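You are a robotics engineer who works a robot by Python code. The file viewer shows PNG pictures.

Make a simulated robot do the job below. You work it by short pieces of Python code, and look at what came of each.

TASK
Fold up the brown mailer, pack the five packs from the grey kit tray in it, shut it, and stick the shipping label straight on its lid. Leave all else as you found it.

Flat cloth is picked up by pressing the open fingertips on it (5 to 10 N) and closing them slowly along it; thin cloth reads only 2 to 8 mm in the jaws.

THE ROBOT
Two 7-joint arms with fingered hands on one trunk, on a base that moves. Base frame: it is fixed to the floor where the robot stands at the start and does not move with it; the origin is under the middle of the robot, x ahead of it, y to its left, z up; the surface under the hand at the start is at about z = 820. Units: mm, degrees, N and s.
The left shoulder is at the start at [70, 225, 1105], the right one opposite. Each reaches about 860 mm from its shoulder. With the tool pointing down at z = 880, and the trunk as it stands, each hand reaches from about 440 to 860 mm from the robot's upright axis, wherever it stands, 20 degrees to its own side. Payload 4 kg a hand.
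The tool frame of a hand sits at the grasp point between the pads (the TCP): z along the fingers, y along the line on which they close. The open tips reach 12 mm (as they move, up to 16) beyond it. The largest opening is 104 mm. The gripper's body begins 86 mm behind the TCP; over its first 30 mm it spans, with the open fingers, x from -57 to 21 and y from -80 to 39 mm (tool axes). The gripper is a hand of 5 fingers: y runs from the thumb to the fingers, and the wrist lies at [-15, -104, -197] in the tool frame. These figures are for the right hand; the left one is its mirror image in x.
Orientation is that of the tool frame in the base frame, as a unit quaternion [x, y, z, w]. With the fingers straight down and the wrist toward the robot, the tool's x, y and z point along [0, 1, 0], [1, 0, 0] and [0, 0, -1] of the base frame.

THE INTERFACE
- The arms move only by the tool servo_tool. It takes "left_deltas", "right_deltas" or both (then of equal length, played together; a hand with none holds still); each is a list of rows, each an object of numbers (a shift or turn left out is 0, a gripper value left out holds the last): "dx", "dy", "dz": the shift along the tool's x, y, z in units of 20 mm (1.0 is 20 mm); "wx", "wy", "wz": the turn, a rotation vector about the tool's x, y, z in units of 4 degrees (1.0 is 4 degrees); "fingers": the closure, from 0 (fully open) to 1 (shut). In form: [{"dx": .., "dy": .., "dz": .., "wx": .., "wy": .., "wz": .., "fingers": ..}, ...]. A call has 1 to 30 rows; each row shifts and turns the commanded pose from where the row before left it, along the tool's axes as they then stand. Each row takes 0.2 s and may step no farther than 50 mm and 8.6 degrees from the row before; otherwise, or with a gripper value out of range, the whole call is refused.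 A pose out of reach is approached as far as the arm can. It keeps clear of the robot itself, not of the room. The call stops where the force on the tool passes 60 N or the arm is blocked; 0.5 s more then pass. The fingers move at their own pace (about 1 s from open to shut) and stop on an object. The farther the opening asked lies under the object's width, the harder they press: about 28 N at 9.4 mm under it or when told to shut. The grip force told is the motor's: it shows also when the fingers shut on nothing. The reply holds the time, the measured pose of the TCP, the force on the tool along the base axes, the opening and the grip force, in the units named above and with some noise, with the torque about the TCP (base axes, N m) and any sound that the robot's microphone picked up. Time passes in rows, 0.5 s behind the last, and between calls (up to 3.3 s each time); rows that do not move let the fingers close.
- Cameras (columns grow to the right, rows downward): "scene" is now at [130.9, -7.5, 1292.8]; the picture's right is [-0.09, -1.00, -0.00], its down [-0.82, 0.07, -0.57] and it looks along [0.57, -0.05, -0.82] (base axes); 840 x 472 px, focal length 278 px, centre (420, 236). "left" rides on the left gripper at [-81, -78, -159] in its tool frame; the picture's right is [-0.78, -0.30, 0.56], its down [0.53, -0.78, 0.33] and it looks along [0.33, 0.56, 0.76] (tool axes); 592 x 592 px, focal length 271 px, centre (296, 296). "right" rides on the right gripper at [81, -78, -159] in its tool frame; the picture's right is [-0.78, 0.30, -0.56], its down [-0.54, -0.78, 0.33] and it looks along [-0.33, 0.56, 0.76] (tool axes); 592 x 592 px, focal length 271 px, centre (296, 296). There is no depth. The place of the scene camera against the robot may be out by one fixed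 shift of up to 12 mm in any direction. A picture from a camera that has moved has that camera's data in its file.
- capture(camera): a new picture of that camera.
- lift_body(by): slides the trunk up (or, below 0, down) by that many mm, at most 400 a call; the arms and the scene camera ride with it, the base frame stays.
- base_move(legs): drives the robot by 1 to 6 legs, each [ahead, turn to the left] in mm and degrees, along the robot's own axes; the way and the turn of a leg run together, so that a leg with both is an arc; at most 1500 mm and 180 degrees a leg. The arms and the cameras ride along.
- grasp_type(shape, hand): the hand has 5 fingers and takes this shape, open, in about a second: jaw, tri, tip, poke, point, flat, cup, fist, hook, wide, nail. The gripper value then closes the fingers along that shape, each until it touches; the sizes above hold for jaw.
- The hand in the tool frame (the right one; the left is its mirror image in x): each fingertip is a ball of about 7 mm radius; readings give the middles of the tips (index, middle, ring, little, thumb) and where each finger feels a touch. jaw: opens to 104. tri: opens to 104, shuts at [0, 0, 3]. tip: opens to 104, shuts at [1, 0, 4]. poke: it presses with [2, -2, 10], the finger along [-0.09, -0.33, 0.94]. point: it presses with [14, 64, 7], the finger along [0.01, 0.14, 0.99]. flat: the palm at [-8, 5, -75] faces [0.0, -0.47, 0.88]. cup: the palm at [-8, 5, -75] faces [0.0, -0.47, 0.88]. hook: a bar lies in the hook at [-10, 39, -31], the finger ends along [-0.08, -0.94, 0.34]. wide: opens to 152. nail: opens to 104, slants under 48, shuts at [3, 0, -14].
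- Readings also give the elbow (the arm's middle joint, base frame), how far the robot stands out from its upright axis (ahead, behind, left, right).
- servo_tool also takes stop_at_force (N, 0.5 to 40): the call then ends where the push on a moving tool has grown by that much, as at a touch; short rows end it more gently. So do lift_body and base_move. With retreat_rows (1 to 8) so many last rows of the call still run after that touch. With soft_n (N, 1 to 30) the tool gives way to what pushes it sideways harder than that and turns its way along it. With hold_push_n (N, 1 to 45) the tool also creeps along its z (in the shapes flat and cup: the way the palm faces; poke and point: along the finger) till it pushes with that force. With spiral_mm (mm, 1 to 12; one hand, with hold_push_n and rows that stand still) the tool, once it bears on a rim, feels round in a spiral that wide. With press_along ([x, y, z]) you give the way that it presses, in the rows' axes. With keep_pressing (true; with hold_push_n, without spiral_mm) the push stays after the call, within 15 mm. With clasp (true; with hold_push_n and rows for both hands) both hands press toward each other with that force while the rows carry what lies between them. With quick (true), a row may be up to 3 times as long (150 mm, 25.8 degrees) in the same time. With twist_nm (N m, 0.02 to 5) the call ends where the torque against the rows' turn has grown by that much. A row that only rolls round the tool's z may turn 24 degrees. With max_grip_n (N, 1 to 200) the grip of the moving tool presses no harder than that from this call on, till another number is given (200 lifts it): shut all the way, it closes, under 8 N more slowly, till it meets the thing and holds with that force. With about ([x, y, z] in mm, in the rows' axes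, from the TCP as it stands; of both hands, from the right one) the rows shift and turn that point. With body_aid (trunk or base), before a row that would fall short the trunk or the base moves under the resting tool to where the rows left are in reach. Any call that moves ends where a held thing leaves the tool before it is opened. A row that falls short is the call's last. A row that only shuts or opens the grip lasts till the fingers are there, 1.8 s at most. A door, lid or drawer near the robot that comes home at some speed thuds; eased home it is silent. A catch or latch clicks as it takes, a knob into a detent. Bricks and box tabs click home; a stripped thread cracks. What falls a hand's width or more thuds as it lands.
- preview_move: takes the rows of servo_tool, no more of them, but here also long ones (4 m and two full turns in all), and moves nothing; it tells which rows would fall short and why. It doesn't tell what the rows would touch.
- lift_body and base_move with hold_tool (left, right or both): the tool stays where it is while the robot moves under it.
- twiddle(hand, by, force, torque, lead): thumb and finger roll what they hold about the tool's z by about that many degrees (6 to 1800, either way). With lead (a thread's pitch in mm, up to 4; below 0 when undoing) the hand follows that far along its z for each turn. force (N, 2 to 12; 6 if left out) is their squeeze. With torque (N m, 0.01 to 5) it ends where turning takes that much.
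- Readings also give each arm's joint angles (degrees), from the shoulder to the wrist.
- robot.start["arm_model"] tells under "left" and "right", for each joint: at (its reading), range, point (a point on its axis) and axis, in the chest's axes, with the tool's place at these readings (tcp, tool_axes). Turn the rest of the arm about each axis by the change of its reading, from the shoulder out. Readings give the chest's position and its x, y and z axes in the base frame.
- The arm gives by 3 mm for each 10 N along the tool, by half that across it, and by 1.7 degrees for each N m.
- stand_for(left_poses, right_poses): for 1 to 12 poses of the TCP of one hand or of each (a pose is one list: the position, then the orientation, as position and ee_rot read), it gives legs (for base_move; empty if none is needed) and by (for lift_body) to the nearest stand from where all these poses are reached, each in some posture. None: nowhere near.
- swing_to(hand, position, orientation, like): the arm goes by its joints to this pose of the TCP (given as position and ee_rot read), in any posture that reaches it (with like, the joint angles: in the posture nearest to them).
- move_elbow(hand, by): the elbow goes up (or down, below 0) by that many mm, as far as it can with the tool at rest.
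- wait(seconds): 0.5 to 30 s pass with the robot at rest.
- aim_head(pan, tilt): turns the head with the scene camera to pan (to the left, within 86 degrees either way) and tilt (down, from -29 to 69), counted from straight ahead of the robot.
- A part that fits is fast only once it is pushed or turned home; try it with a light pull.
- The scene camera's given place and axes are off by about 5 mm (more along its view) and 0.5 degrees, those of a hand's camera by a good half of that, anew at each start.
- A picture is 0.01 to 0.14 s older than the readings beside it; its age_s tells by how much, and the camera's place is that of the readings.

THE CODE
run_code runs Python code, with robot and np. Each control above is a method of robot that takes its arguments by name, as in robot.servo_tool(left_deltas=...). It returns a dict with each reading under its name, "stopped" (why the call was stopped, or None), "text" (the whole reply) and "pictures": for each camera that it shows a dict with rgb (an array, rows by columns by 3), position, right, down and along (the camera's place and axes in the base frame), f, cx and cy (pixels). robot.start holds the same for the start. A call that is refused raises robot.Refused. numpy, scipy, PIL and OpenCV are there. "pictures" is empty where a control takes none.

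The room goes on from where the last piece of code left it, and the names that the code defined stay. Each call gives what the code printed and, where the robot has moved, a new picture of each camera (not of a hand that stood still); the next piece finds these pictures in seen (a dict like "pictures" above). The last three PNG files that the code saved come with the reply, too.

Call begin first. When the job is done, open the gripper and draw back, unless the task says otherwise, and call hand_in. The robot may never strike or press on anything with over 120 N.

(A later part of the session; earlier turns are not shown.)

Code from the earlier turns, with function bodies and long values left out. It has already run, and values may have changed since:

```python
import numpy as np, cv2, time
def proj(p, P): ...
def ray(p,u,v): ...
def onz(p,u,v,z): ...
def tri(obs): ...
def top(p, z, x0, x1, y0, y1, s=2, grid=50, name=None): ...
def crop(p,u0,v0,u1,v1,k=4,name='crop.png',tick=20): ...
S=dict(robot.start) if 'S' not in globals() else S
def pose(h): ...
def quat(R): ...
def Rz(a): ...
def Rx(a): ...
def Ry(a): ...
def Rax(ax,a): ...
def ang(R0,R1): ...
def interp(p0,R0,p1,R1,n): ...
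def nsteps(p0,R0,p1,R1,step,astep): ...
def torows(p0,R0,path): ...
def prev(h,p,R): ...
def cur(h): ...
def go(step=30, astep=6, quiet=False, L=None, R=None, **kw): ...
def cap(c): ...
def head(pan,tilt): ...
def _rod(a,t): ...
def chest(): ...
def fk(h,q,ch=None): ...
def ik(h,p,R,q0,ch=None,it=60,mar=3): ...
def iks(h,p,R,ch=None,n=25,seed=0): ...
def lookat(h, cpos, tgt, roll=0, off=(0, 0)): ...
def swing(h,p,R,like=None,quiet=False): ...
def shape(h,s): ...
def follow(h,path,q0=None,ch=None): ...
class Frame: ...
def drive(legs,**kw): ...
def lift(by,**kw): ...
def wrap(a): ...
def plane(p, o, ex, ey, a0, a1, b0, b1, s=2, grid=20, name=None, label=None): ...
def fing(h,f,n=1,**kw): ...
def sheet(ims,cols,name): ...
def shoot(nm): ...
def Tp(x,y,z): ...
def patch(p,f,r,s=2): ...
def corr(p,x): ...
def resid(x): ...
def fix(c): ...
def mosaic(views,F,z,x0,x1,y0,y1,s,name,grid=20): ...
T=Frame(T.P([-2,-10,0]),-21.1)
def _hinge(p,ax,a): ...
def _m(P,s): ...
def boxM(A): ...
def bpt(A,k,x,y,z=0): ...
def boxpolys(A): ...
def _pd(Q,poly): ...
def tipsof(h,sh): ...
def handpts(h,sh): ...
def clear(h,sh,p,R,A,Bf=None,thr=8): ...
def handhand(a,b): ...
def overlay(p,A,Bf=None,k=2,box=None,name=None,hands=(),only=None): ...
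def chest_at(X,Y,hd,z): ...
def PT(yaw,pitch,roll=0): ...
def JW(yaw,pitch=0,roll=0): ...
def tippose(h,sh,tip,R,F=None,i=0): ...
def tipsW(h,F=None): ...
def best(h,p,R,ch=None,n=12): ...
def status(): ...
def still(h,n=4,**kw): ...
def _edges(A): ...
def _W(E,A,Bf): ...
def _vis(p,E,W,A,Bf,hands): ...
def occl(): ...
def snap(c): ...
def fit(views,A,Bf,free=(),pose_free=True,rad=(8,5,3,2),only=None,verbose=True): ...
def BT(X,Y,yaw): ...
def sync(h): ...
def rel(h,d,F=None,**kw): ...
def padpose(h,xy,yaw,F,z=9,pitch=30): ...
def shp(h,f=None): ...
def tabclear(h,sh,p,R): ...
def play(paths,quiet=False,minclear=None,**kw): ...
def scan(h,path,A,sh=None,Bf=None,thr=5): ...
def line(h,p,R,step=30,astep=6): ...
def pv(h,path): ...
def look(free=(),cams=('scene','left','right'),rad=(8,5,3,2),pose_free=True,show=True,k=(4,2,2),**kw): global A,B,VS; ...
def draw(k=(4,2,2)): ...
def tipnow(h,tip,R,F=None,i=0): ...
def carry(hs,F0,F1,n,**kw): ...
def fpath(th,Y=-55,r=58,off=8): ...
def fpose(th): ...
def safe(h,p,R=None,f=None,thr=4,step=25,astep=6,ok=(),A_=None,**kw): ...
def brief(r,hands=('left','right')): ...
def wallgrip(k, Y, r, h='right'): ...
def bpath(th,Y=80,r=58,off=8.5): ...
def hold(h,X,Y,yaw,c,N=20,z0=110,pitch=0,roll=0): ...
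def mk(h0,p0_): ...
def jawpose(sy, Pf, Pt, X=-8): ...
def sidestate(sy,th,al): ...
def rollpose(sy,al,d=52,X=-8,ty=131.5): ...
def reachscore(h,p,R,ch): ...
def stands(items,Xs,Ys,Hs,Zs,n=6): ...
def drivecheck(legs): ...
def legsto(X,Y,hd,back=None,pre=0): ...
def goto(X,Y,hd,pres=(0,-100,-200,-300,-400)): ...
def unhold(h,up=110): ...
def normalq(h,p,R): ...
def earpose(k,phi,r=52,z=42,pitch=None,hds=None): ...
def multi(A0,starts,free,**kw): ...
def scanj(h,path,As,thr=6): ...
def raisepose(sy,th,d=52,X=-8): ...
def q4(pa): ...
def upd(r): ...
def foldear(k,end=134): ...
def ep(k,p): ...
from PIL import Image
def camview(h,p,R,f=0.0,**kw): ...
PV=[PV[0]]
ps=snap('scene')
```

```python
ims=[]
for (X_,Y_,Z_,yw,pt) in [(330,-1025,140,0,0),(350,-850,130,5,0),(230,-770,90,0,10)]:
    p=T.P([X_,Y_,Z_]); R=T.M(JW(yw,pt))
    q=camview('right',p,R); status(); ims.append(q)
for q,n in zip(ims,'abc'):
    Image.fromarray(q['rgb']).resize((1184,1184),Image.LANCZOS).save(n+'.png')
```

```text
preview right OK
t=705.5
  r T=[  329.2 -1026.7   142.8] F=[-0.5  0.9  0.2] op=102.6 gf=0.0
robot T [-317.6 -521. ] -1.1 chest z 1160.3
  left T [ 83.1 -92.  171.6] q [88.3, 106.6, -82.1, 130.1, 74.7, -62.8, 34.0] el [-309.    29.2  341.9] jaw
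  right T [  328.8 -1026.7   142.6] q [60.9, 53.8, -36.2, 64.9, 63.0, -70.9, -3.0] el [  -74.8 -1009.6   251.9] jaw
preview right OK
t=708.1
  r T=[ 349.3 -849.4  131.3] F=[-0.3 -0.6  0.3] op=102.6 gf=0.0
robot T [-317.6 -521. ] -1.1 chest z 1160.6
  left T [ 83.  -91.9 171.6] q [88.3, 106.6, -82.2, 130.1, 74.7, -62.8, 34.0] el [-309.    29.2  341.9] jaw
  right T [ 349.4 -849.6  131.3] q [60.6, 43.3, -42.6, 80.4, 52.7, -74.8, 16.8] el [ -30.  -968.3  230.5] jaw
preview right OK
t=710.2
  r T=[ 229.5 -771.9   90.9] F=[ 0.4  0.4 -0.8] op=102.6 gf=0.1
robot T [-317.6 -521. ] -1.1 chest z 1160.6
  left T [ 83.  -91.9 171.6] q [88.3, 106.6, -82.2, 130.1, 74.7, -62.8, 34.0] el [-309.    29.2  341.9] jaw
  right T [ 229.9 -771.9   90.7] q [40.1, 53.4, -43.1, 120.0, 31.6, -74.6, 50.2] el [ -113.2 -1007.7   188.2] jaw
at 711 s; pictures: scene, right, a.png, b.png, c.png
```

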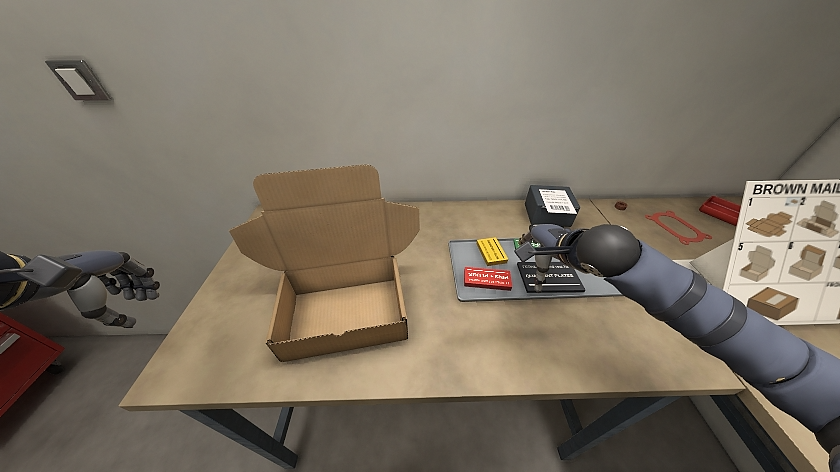

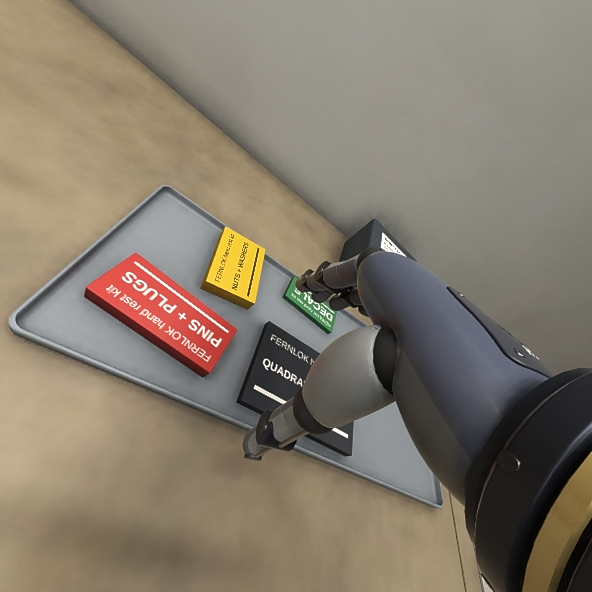

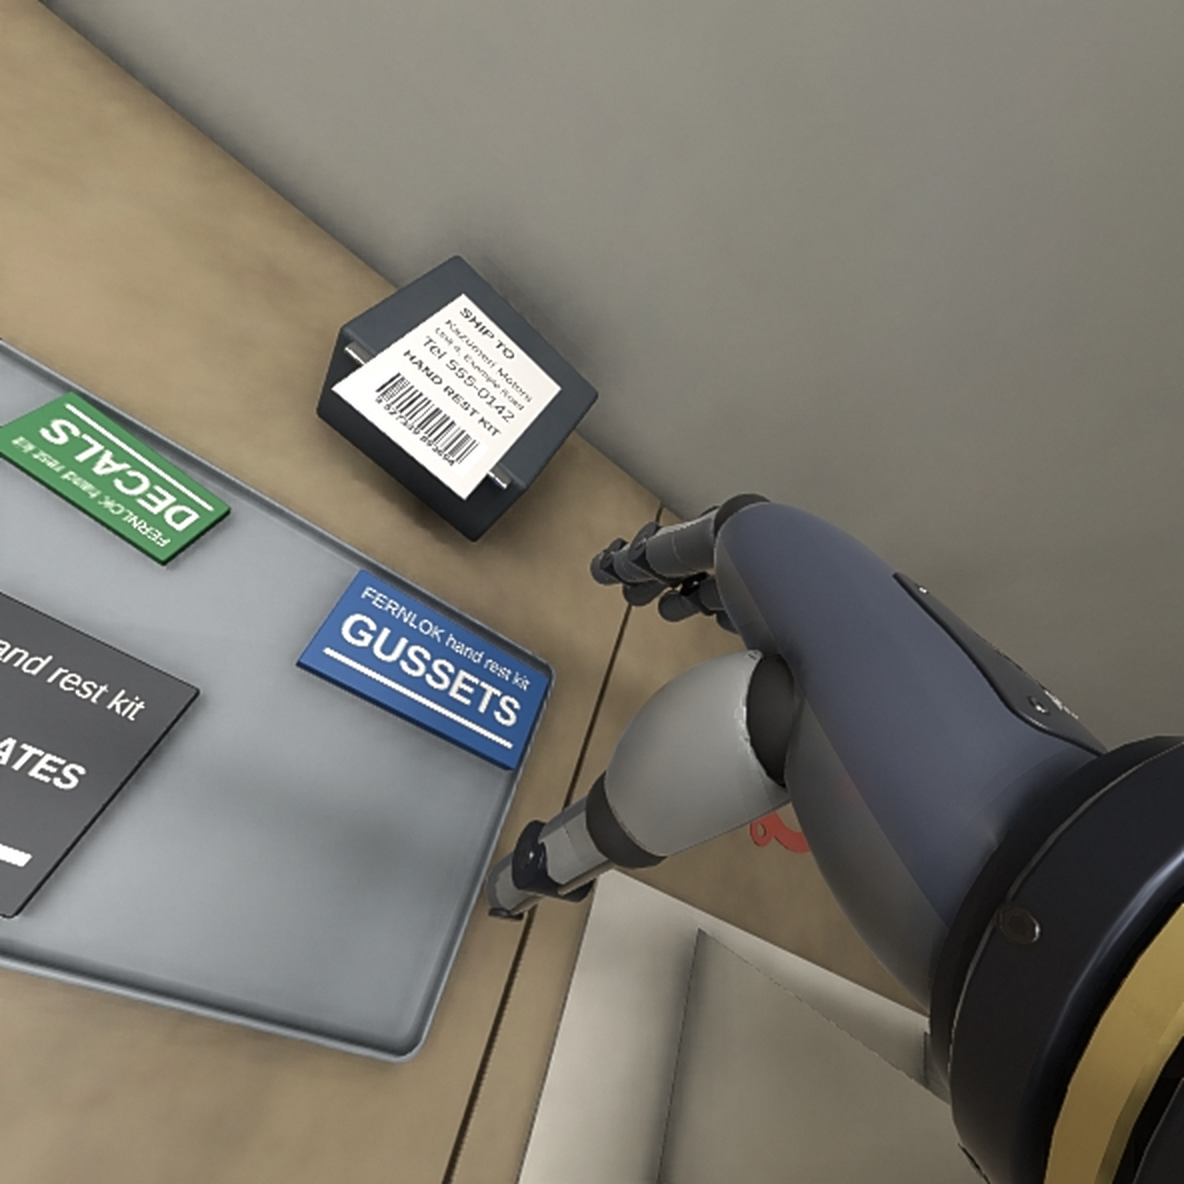

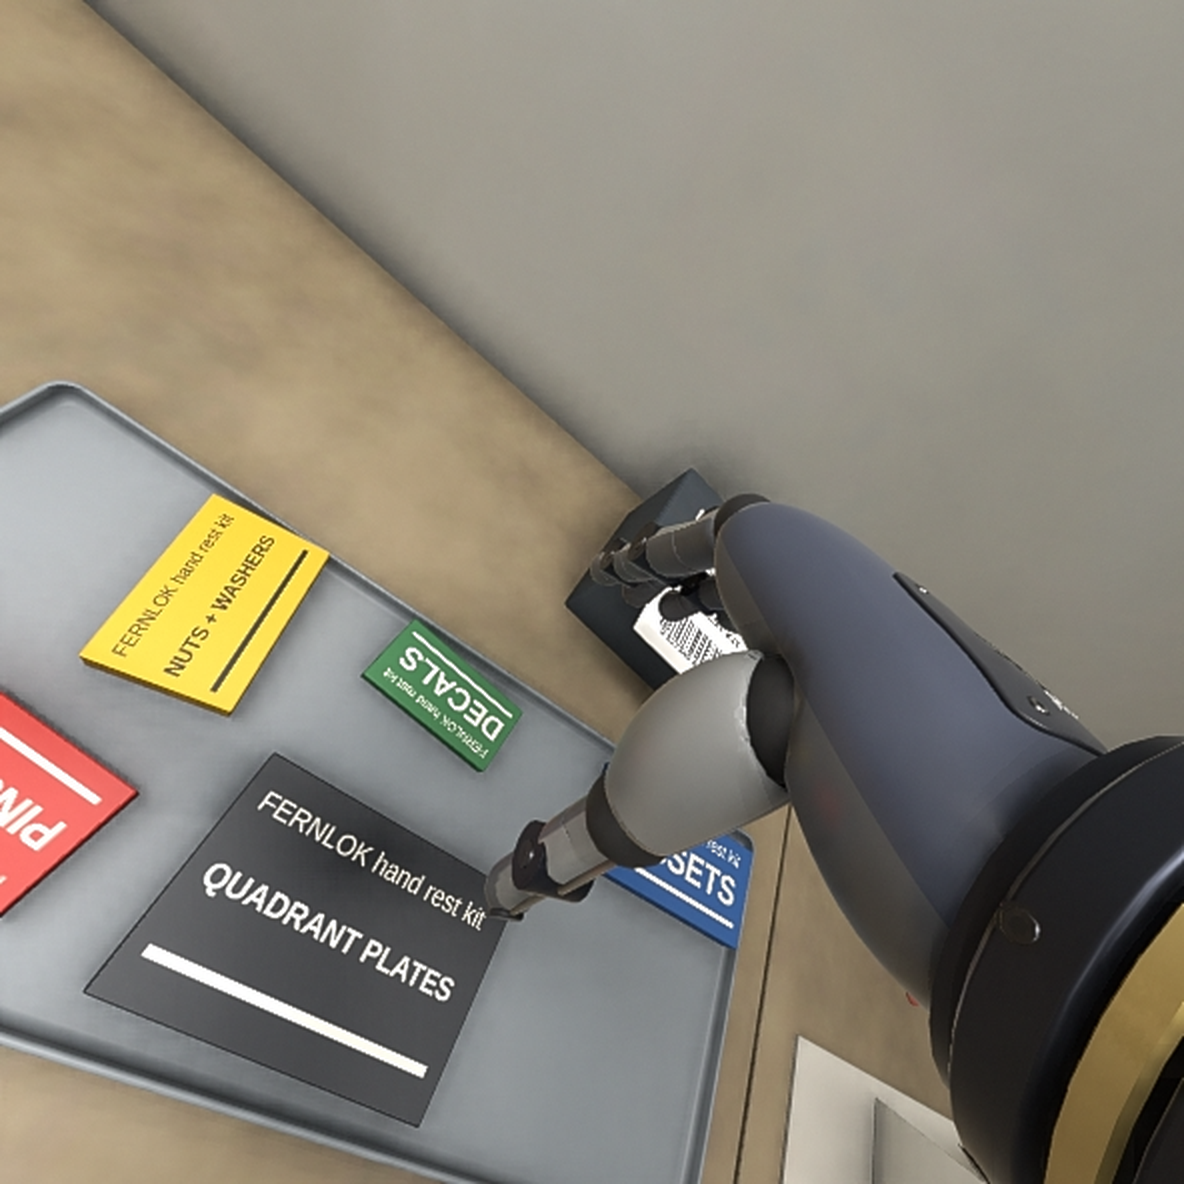

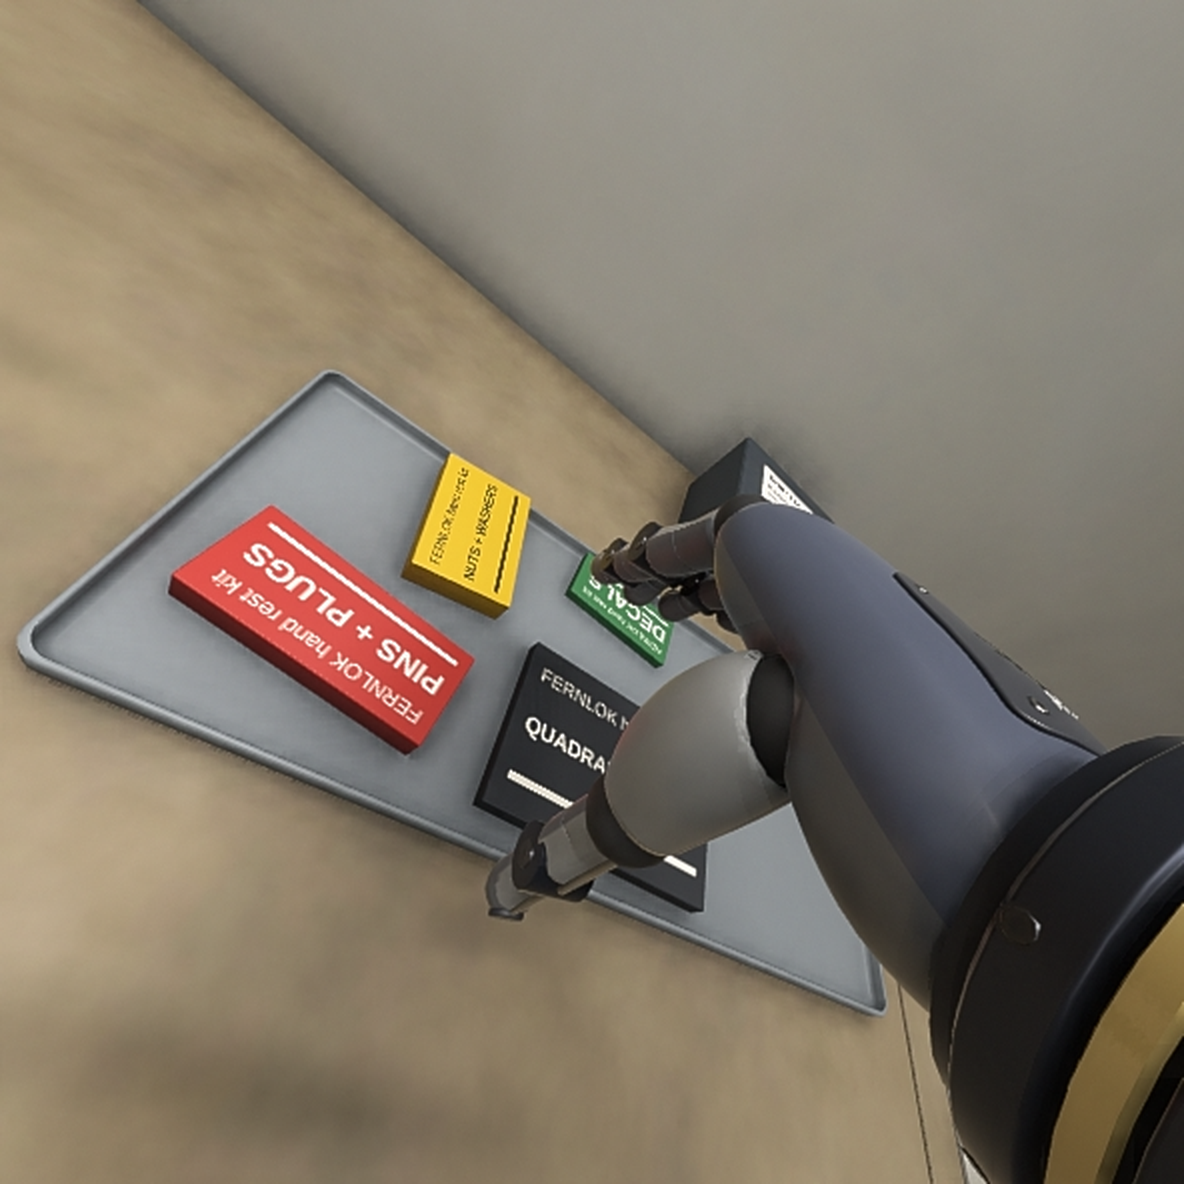

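```python
from scipy.optimize import least_squares
import cv2
OB={'yellow':[(0,'BL',266,308),(0,'BR',360,361),(0,'FR',300,458),(0,'FL',189,409),(0,'fr',299,473),(0,'fl',190,425),(3,'BL',213,493),(3,'BR',329,554),(3,'FR',229,708),(3,'FL',80,656),(4,'BL',450,454),(4,'BR',531,494),(4,'FR',509,606),(4,'FL',408,558),(4,'fl',402,576),(4,'fr',498,618)],
'green':[(0,'BL',430,425),(0,'BR',523,503),(0,'FR',493,536),(0,'FL',394,457),(2,'BL',70,391),(2,'BR',231,510),(2,'FR',163,564),(3,'BL',415,620),(3,'BR',522,714),(3,'FR',482,768),(3,'FL',362,671),(4,'FL',572,586),(4,'FR',662,660),(4,'fl',566,593)],
'black':[(0,'BL',336,500),(0,'BR',530,626),(0,'FR',469,752),(0,'FL',229,630),(2,'BR',199,691),(2,'FR',8,917),(3,'BL',275,754),(3,'FL',86,991),(3,'FR',418,1126),(4,'BL',537,643),(4,'FL',481,795),(4,'FR',704,908),(4,'fl',473,803)],
'red':[(0,'BL',27,338),(0,'BR',244,505),(0,'FR',158,571),(0,'fr',161,581),(0,'br',243,519),(3,'BR',137,791),(4,'BL',272,505),(4,'BR',475,660),(4,'FR',416,744),(4,'FL',171,574),(4,'fl',168,593),(4,'fr',407,755)],
'blue':[(0,'FL',574,603),(0,'BL',597,549),(2,'BL',360,570),(2,'FL',297,662),(2,'FR',512,769),(2,'BR',551,677),(3,'FR',736,944),(3,'BR',752,850)]}
def corner(x,c):
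    cx,cy,yw,dx,dy,zt,zb=x
    sx=1 if c[0] in 'Bb' else -1; sy=1 if c[1] in 'Ll' else -1
    v=Rz(yw)@np.array([sx*dx/2,sy*dy/2,0]); return np.array([cx+v[0],cy+v[1],zt if c.isupper() else zb])
PK={}
init={'yellow':[345,-722,9,90,55,20,2],'green':[360,-830,-5,42,78,10,2],'black':[255,-845,0,95,135,12,2],'red':[255,-695,-8,55,110,20,2],'blue':[355,-995,0,60,125,15,2]}
for k,ob in OB.items():
    def rs(x):
        e=[]
        for i,c,u,v in ob:
            q=proj(PV[i],T.P(corner(x,c))); e+= [q[0]-(u/2),q[1]-(v/2)]
        e.append((x[6]-2)*0.05)
        return e
    s=least_squares(rs,init[k]); PK[k]=s.x; print(k,s.x, 'rms',np.sqrt(np.mean(s.fun**2)).round(2))
def drawpk(p,name,k=2,P=None,F=None,box=None):
    F=F or T; P=P or PK
    im=np.array(Image.fromarray(p['rgb']).resize((p['rgb'].shape[1]*k,p['rgb'].shape[0]*k),Image.LANCZOS))
    for n,x in P.items():
        for cs in (['BL','BR','FR','FL','BL'],['bl','br','fr','fl','bl']):
            q=np.array([proj(p,F.P(corner(x,c)))[:2] for c in cs])*k
            cv2.polylines(im,[np.round(q*16).astype(np.int32)],False,(0,255,255),1,cv2.LINE_AA,4)
    if box: im=im[box[1]*k:box[3]*k,box[0]*k:box[2]*k]
    Image.fromarray(im).save(name)
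drawpk(PV[4],'a.png',3,box=(0,170,460,520)); drawpk(PV[2],'b.png',3,box=(0,120,330,540))
```

```text
yellow [ 347.5 -721.9    9.2   83.8   53.8   14.9    0.8] rms 0.88
green [ 370.5 -832.2   -7.4   38.5   79.7    5.     0.8] rms 0.93
black [ 259.7 -845.8   -1.1   88.6  134.2    8.3    0.3] rms 0.97
red [ 255.8 -691.4   -8.7   48.8  109.6   13.6   -1.1] rms 0.6
blue [  363.  -1002.6     0.5    57.5   126.1     8.3     2. ] rms 0.92
at 711 s; pictures: a.png, b.png
```

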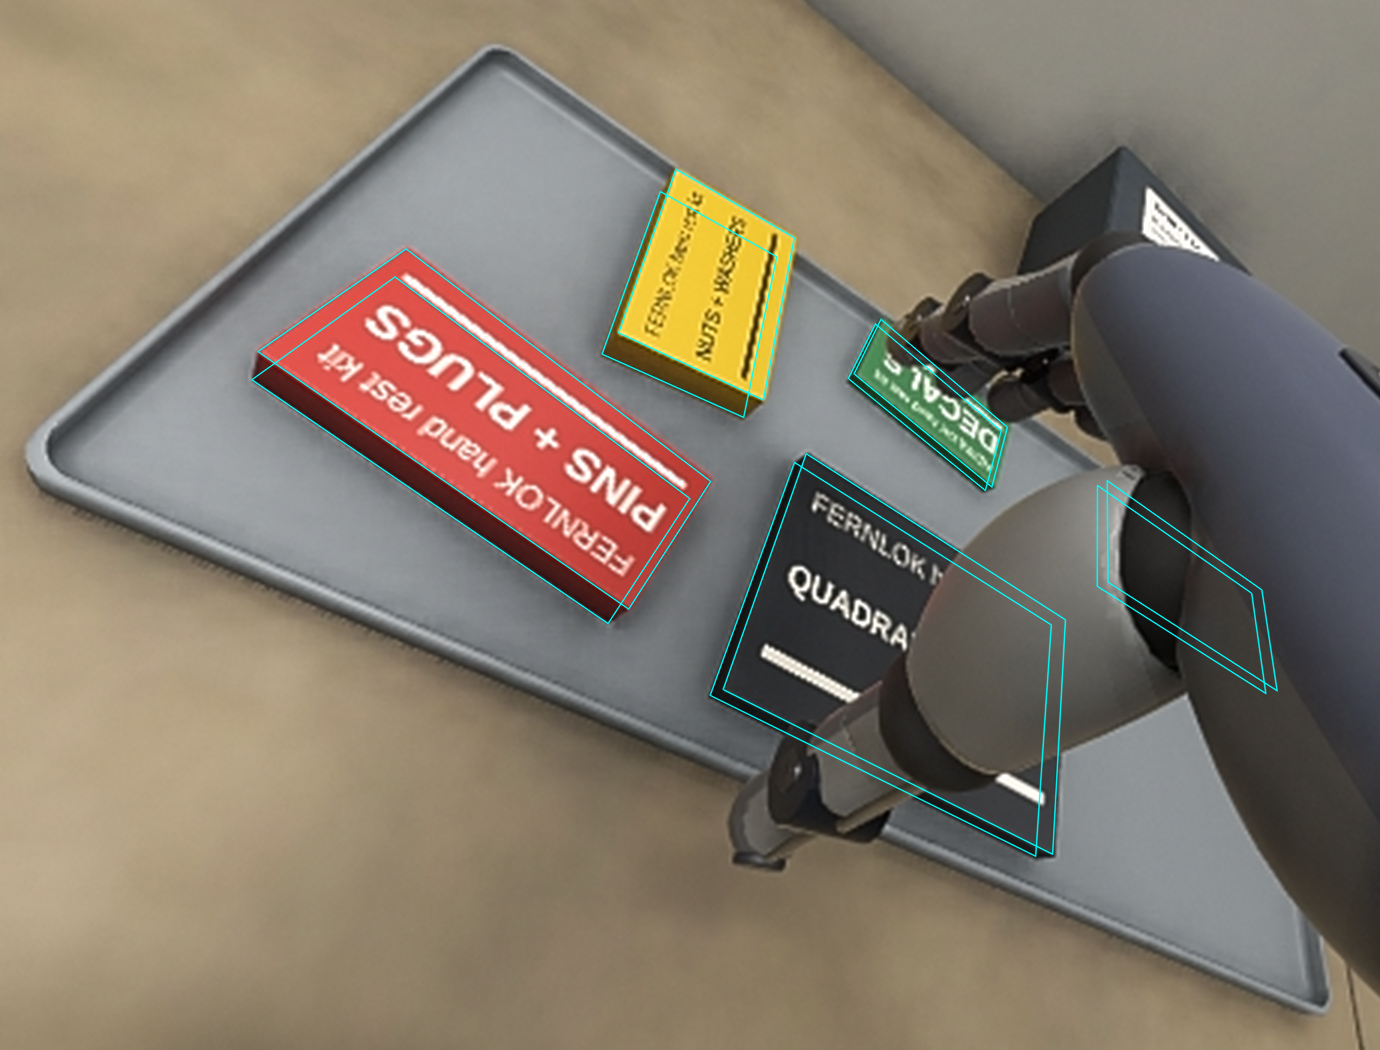

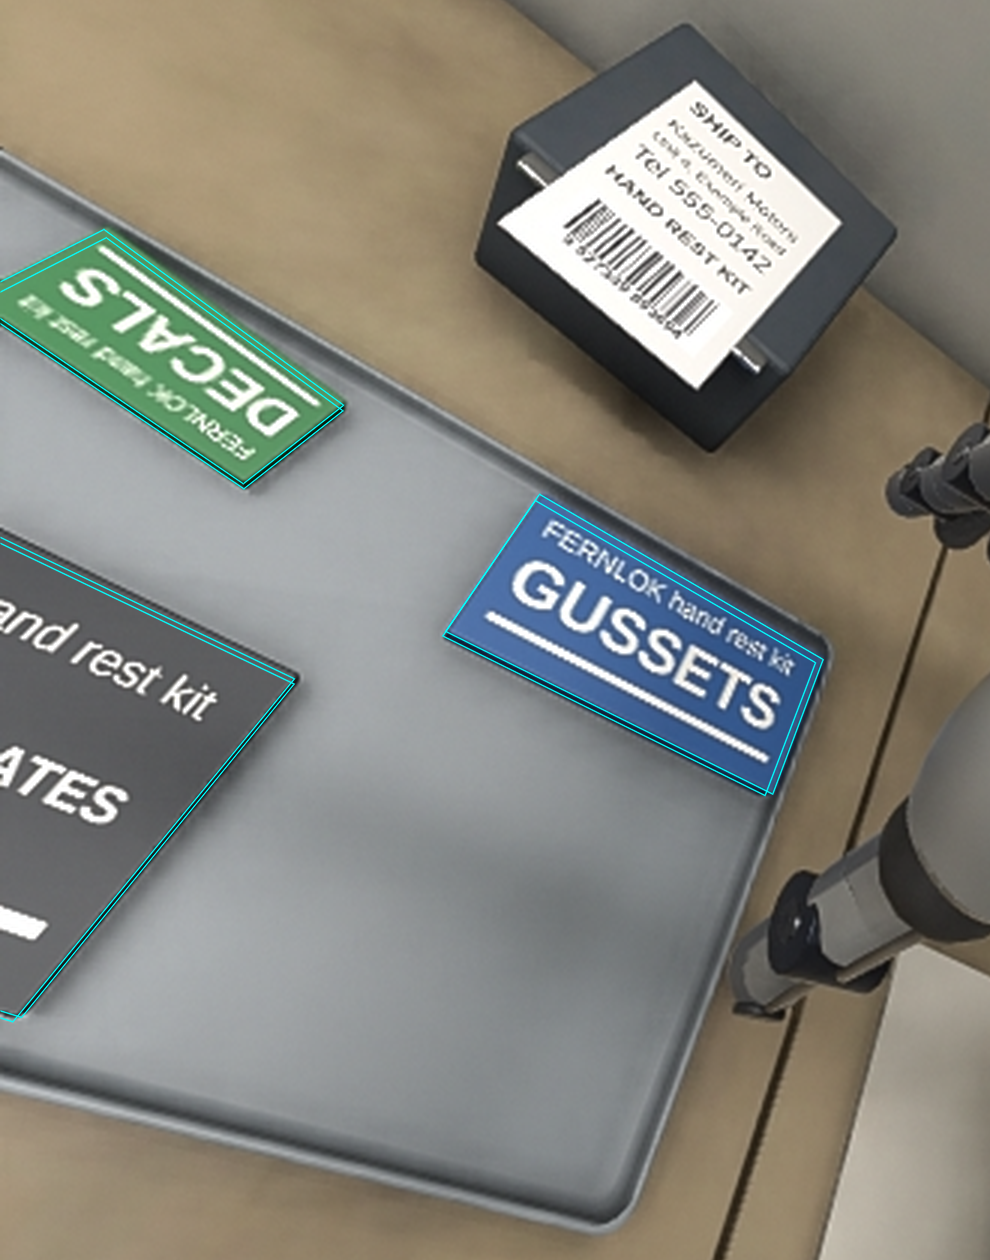

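```python
def ob(i,u,v): return (PV[i],u/2,v/2)
# rim corners (outer top), rough
for nm,o in [('BL',[ob(0,136,215),ob(3,62,381),ob(4,330,370)]),('FR',[ob(2,408,1061),ob(4,886,1015),(PV[1],331,487)]),('BR',[ob(2,553,665),ob(3,752,838)])]:
    r_=tri(o); print(nm, T.ip(r_[0] if isinstance(r_,tuple) else r_))
top(T.cam(PV[2]),8,180,430,-1100,-780,3.5,20,'a.png')
top(T.cam(PV[3]),8,180,430,-940,-600,3.5,20,'b.png')
top(T.cam(PV[4]),8,180,430,-940,-600,3.5,20,'c.png')
```

```text
BL [ 391.8 -613.4    5.9]
FR [  205.4 -1069.8     9.5]
BR [  400.6 -1064.2     9.2]
at 711 s; pictures: a.png, b.png, c.png
```

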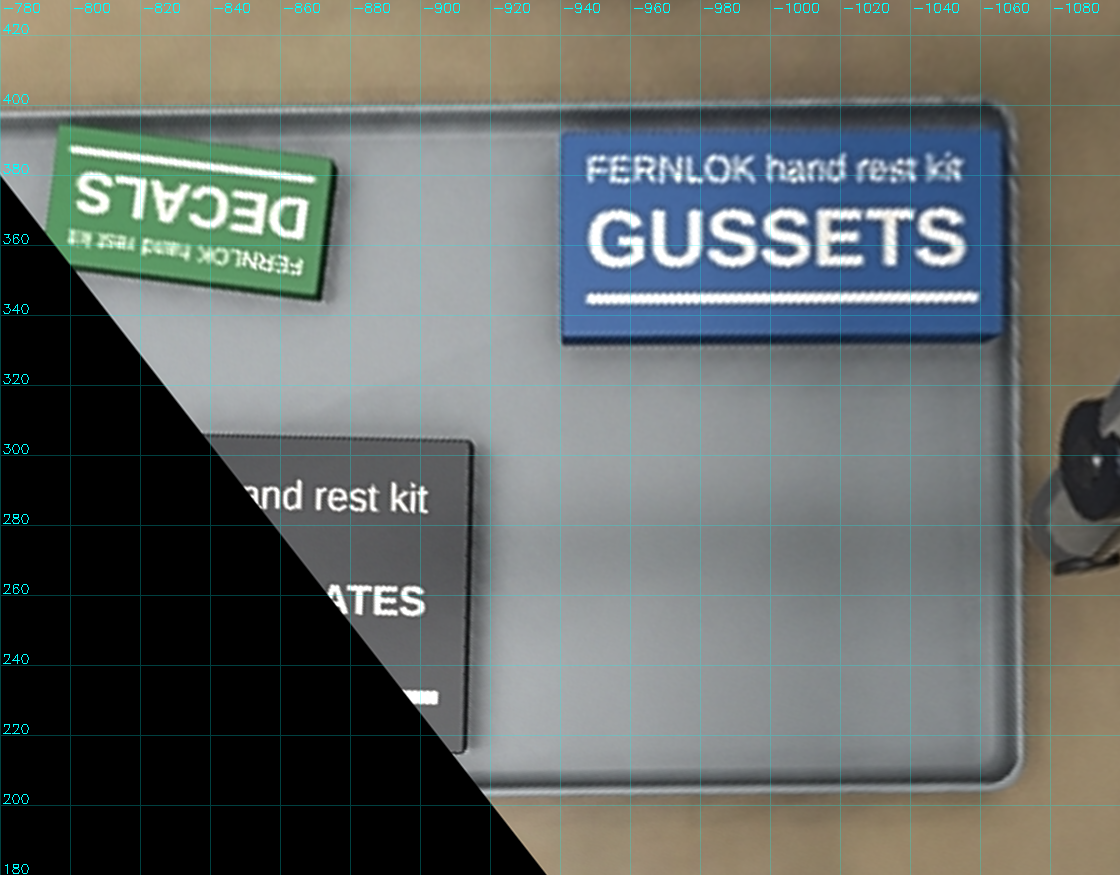

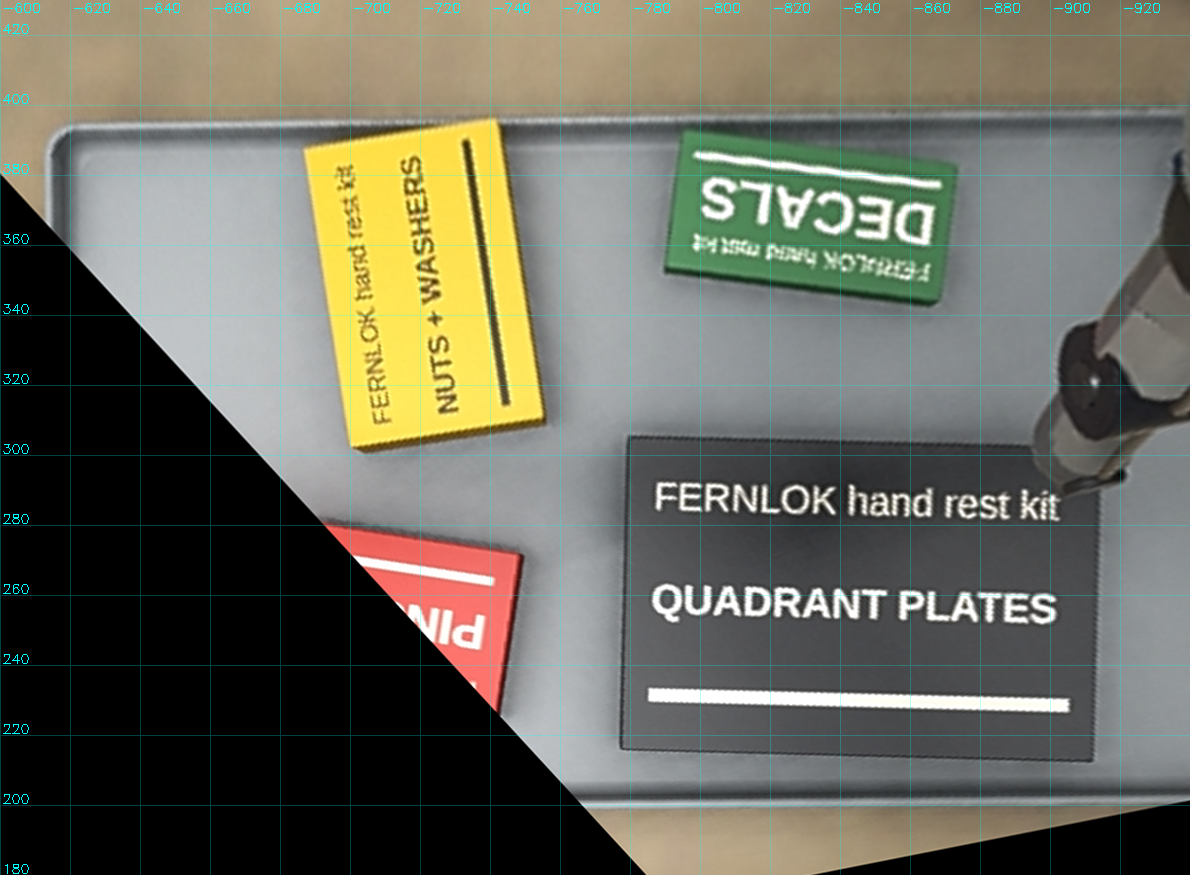

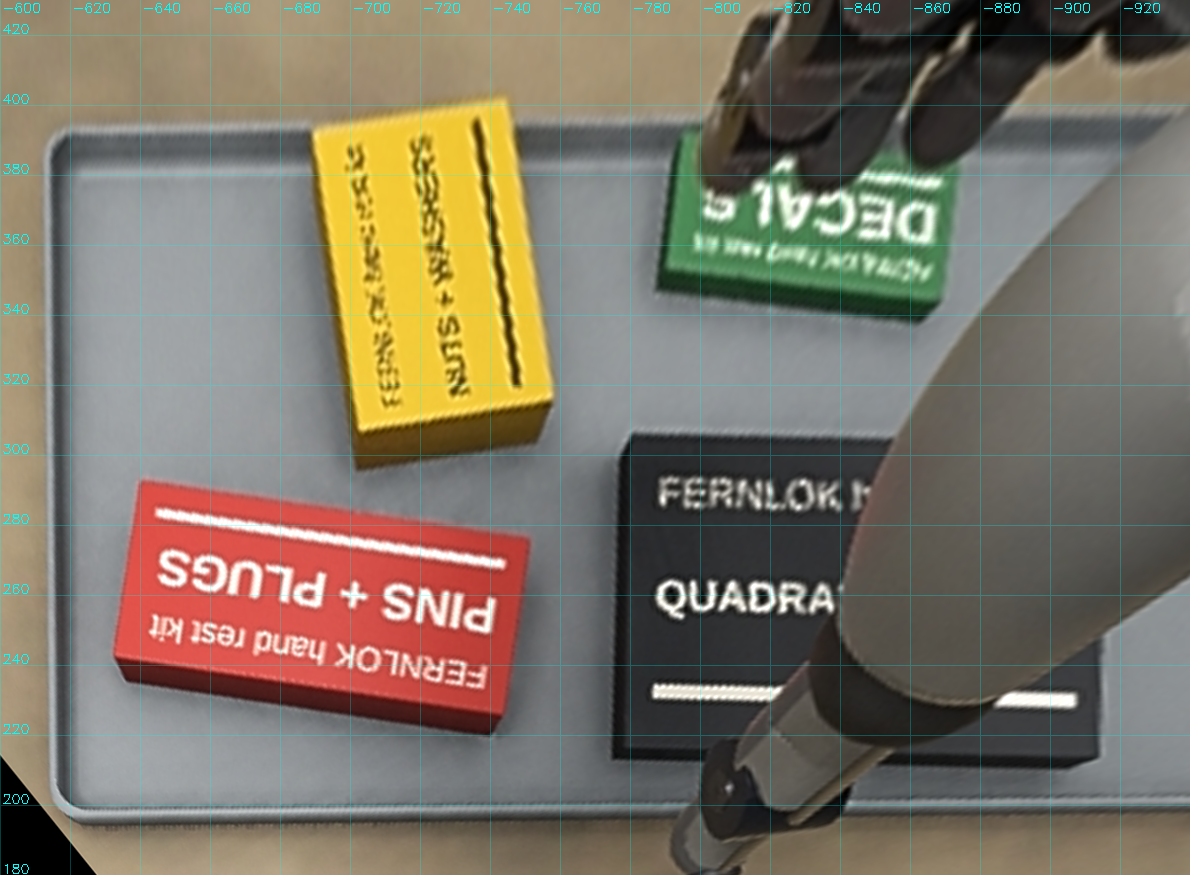

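```python
r=rel('right',[0,0,20],F=T)
shape('right','tri')
r=fing('right',0.07,2)
print(S['right_fingertips'],S['right_opening'])
x=PK['black']; Rg=T.M(JW(x[2]))
p=T.P([266.5,x[1]+2,45])
pv('right',line('right',p,Rg))
r=go(R=(p,Rg,0.07),step=20)
r=robot.wait(seconds=0.5); upd(r)
print(tipsW('right',T))
q=snap('right'); PV.append(q); drawpk(q,'a.png',2)
```

```text
t=711.2
  r T=[ 230.7 -771.2  110.5] F=[-0.7 -0.5  0.3] op=102.6 gf=0.0
right tri None [[8.7, 58.1, 2.5], [-9.5, 58.7, 3.4], [-25.4, -8.3, -51.0], [-35.9, -8.8, -56.3], [0.0, -58.6, 1.6]]
t=713.0
  r T=[ 230.7 -771.2  110.2] F=[ 0.1 -0.2  0.1] op=95.6 gf=0.1
[[7.4, 54.2, 4.3], [-9.0, 55.3, 3.2], [-24.6, -7.0, -55.3], [-37.0, -9.1, -60.8], [0.2, -55.9, 2.9]] 95.6
preview right OK
t=714.7
  r T=[ 268.2 -844.6   45.8] F=[0.5 0.7 0.4] op=95.1 gf=0.0
[[ 322.6 -838.6   41.6]
 [ 323.3 -855.    42.6]
 [ 260.6 -869.2  101.1]
 [ 258.2 -881.6  106.5]
 [ 212.4 -843.2   42.8]]
at 715 s; pictures: scene, right, a.png
```

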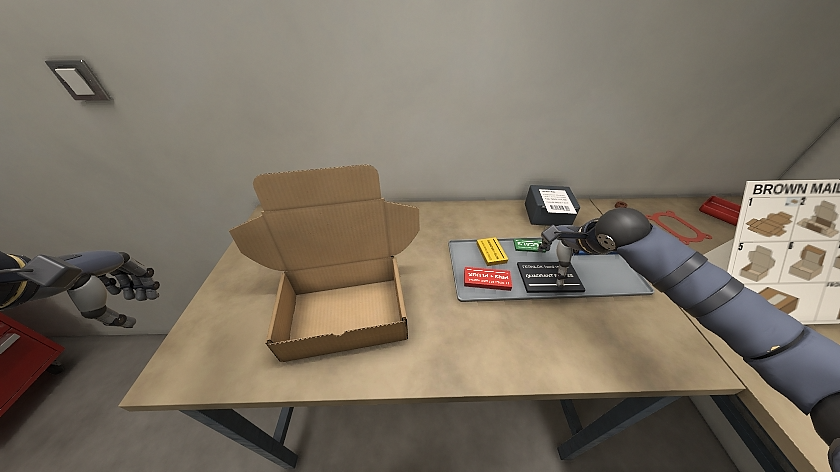

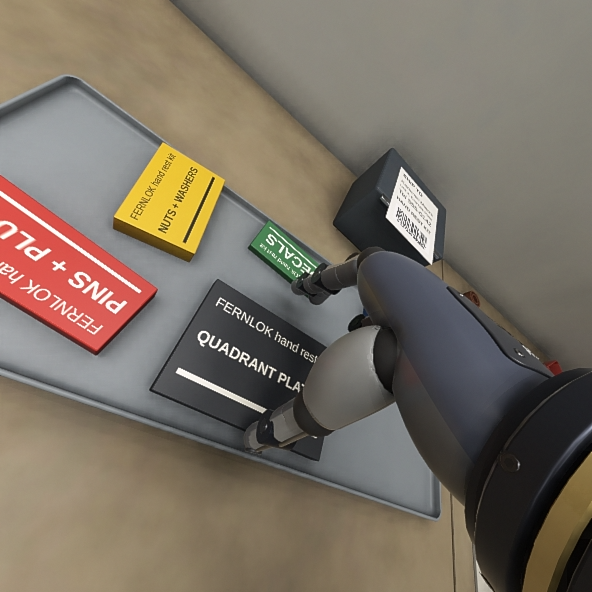

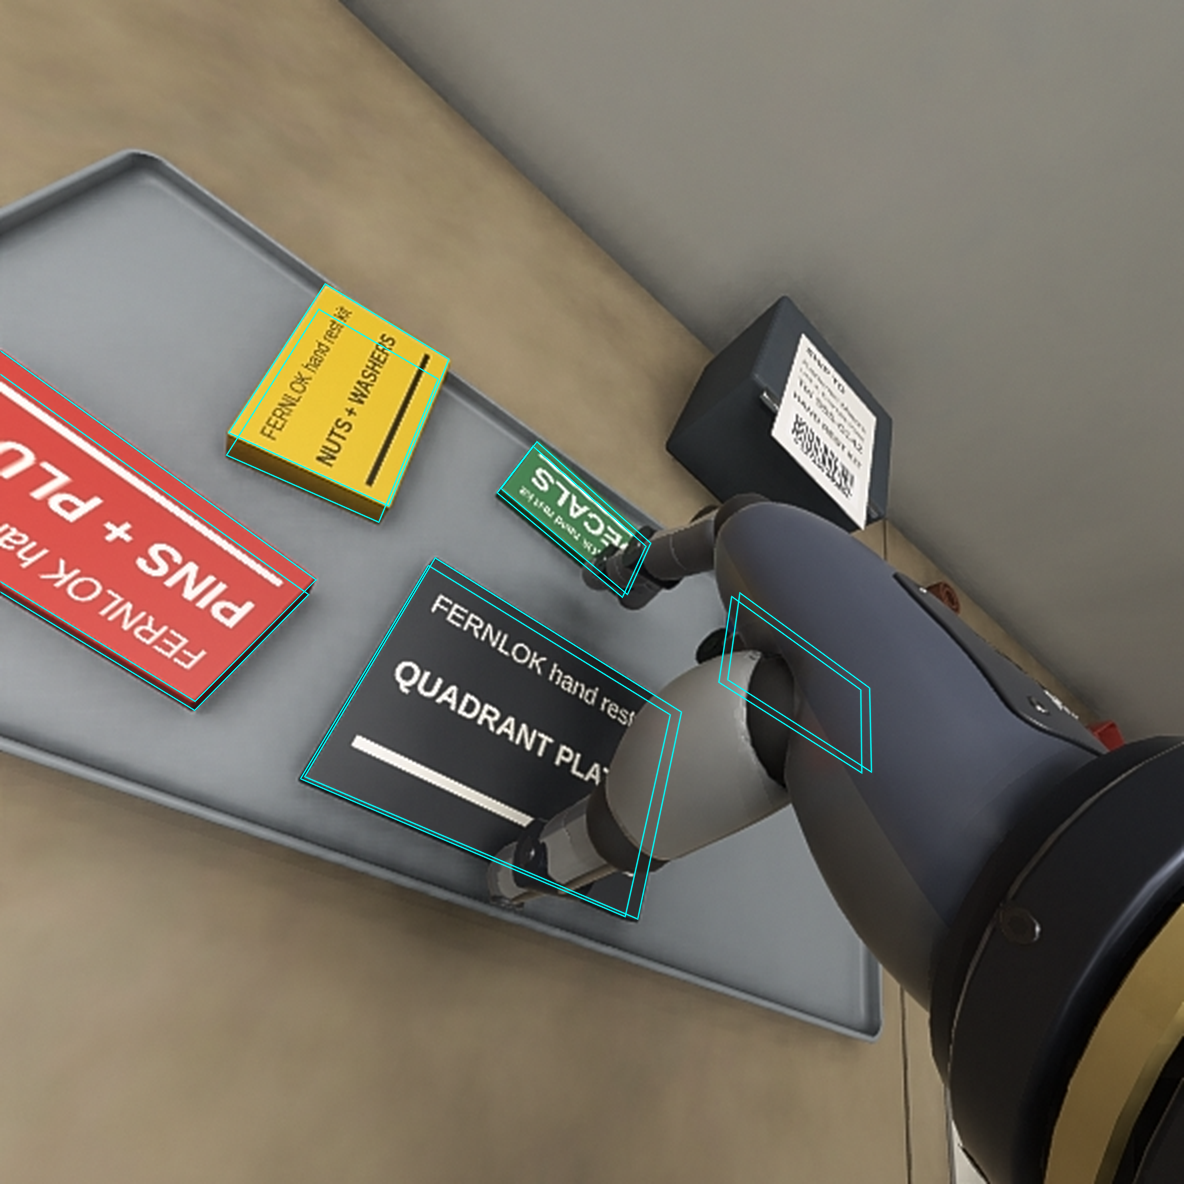

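```python
r=rel('right',[-3,0,-20],F=T)
r=rel('right',[0,0,-14],F=T,stop_at_force=2.5,minclear=-5)
print(tipsW('right',T)[[0,1,4]])
```

```text
t=715.8
  r T=[ 263.5 -845.1   25.3] F=[-0.1 -0.3  0.1] op=95.1 gf=0.1
t=716.9 STOP stopped in row 1 (right hand): the force on the tool changed by as much as was asked; the 
  r T=[ 262.4 -844.8   20. ] F=[ 0.8 -0.4  0.2] op=95.1 gf=0.1
  right_touch: [-, -, -, -, [0.6, -60.9, 9.5]]
[[ 316.8 -838.7   15.8]
 [ 317.5 -855.1   16.9]
 [ 206.5 -843.3   17. ]]
at 717 s; pictures: scene, right
```

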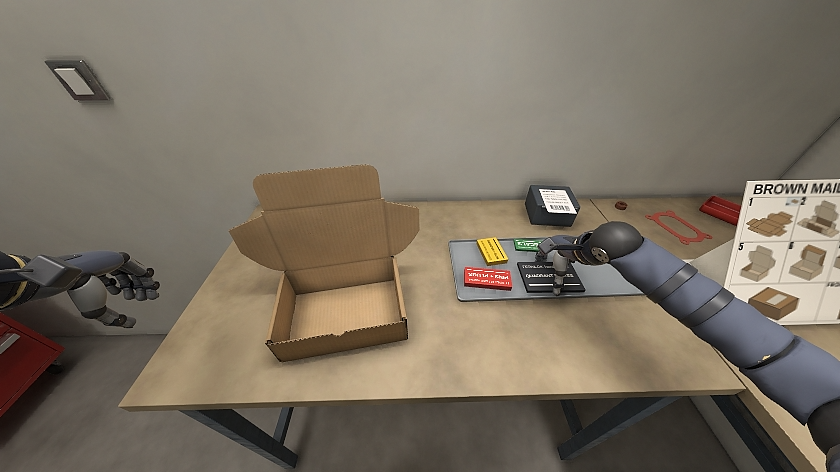

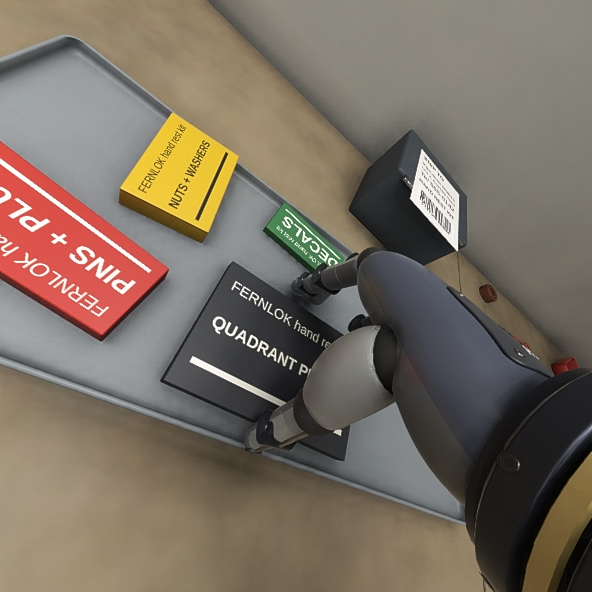

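```python
def tch(h,F=T):
    t=S.get(h+'_touch'); p,R=pose(h)
    if not t: return None
    return [None if (a is None or isinstance(a,str)) else np.round(F.ip(p+R@np.array(a)),1).tolist() for a in t]
r=rel('right',[5.5,0,0],F=T,stop_at_force=3,minclear=-5); print(tch('right'))
r=rel('right',[0,0,-6],F=T,stop_at_force=2.5,minclear=-5); print(tch('right'))
print(tipsW('right',T)[[0,1,4]])
```

```text
t=717.5
  r T=[ 269.3 -844.5   20.7] F=[-1.5  0.4  1.5] op=95.3 gf=0.1
  right_touch: [-, -, -, -, [-0.3, -54.2, 6.9]]
[None, None, None, None, [215.1, -843.7, 13.7]]
t=718.5 STOP stopped in row 1 (right hand): the force on the tool changed by as much as was asked; the 
  r T=[ 269.4 -844.9   16.8] F=[-2.1 -0.9  1.8] op=95.1 gf=0.1
  right_touch: [-, -, -, -, [-0.1, -49.8, 4.7]]
[None, None, None, None, [219.6, -843.9, 12.0]]
[[ 323.8 -838.7   12.6]
 [ 324.5 -855.1   13.6]
 [ 213.6 -844.5   13. ]]
at 719 s; pictures: scene, right
```

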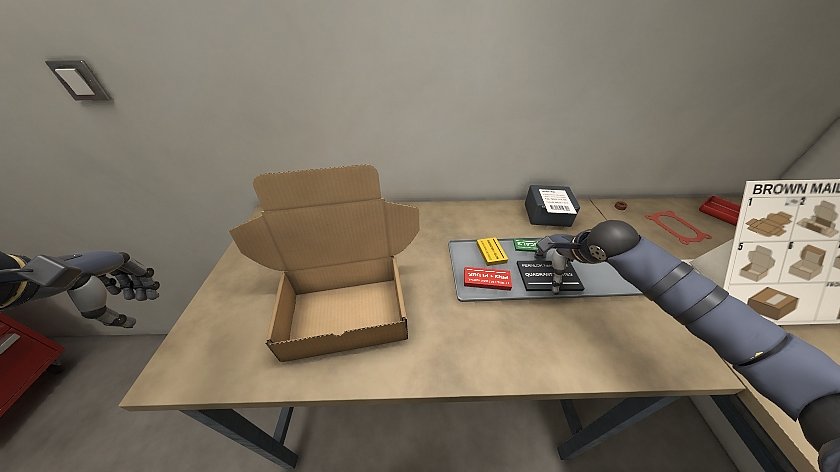

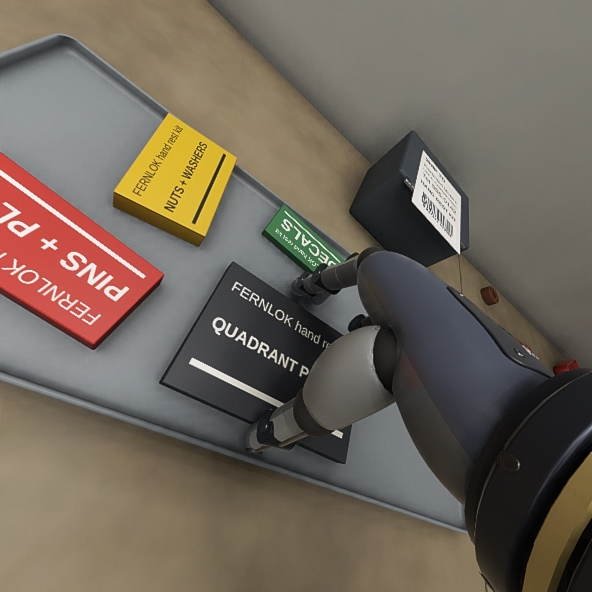

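```python
r=rel('right',[5,0,0],F=T,stop_at_force=4,minclear=-5); print(tch('right'))
r=rel('right',[0,0,-6],F=T,stop_at_force=3,minclear=-8); print(tch('right'))
print(tipsW('right',T)[[0,1,4]])
```

```text
t=719.4
  r T=[ 274.7 -843.2   15.6] F=[-1.6 -0.1  0.8] op=91.8 gf=0.2
  right_touch: [-, -, -, -, [-0.2, -47.0, 3.0]]
[None, None, None, None, [227.8, -842.4, 12.5]]
t=720.4 STOP stopped in row 1 (right hand): the force on the tool changed by as much as was asked; the 
  r T=[ 276.4 -844.4   13.2] F=[-0.7 -0.6  1.4] op=91.9 gf=0.0
  right_touch: [-, [-11.4, 59.0, 11.8], -, -, [-0.5, -47.2, 1.8]]
[None, [335.2, -857.1, 1.8], None, None, [229.2, -843.8, 11.1]]
[[ 330.8 -838.2    9.3]
 [ 331.7 -854.3   10.1]
 [ 222.2 -843.2   11.2]]
at 720 s; pictures: scene, right
```

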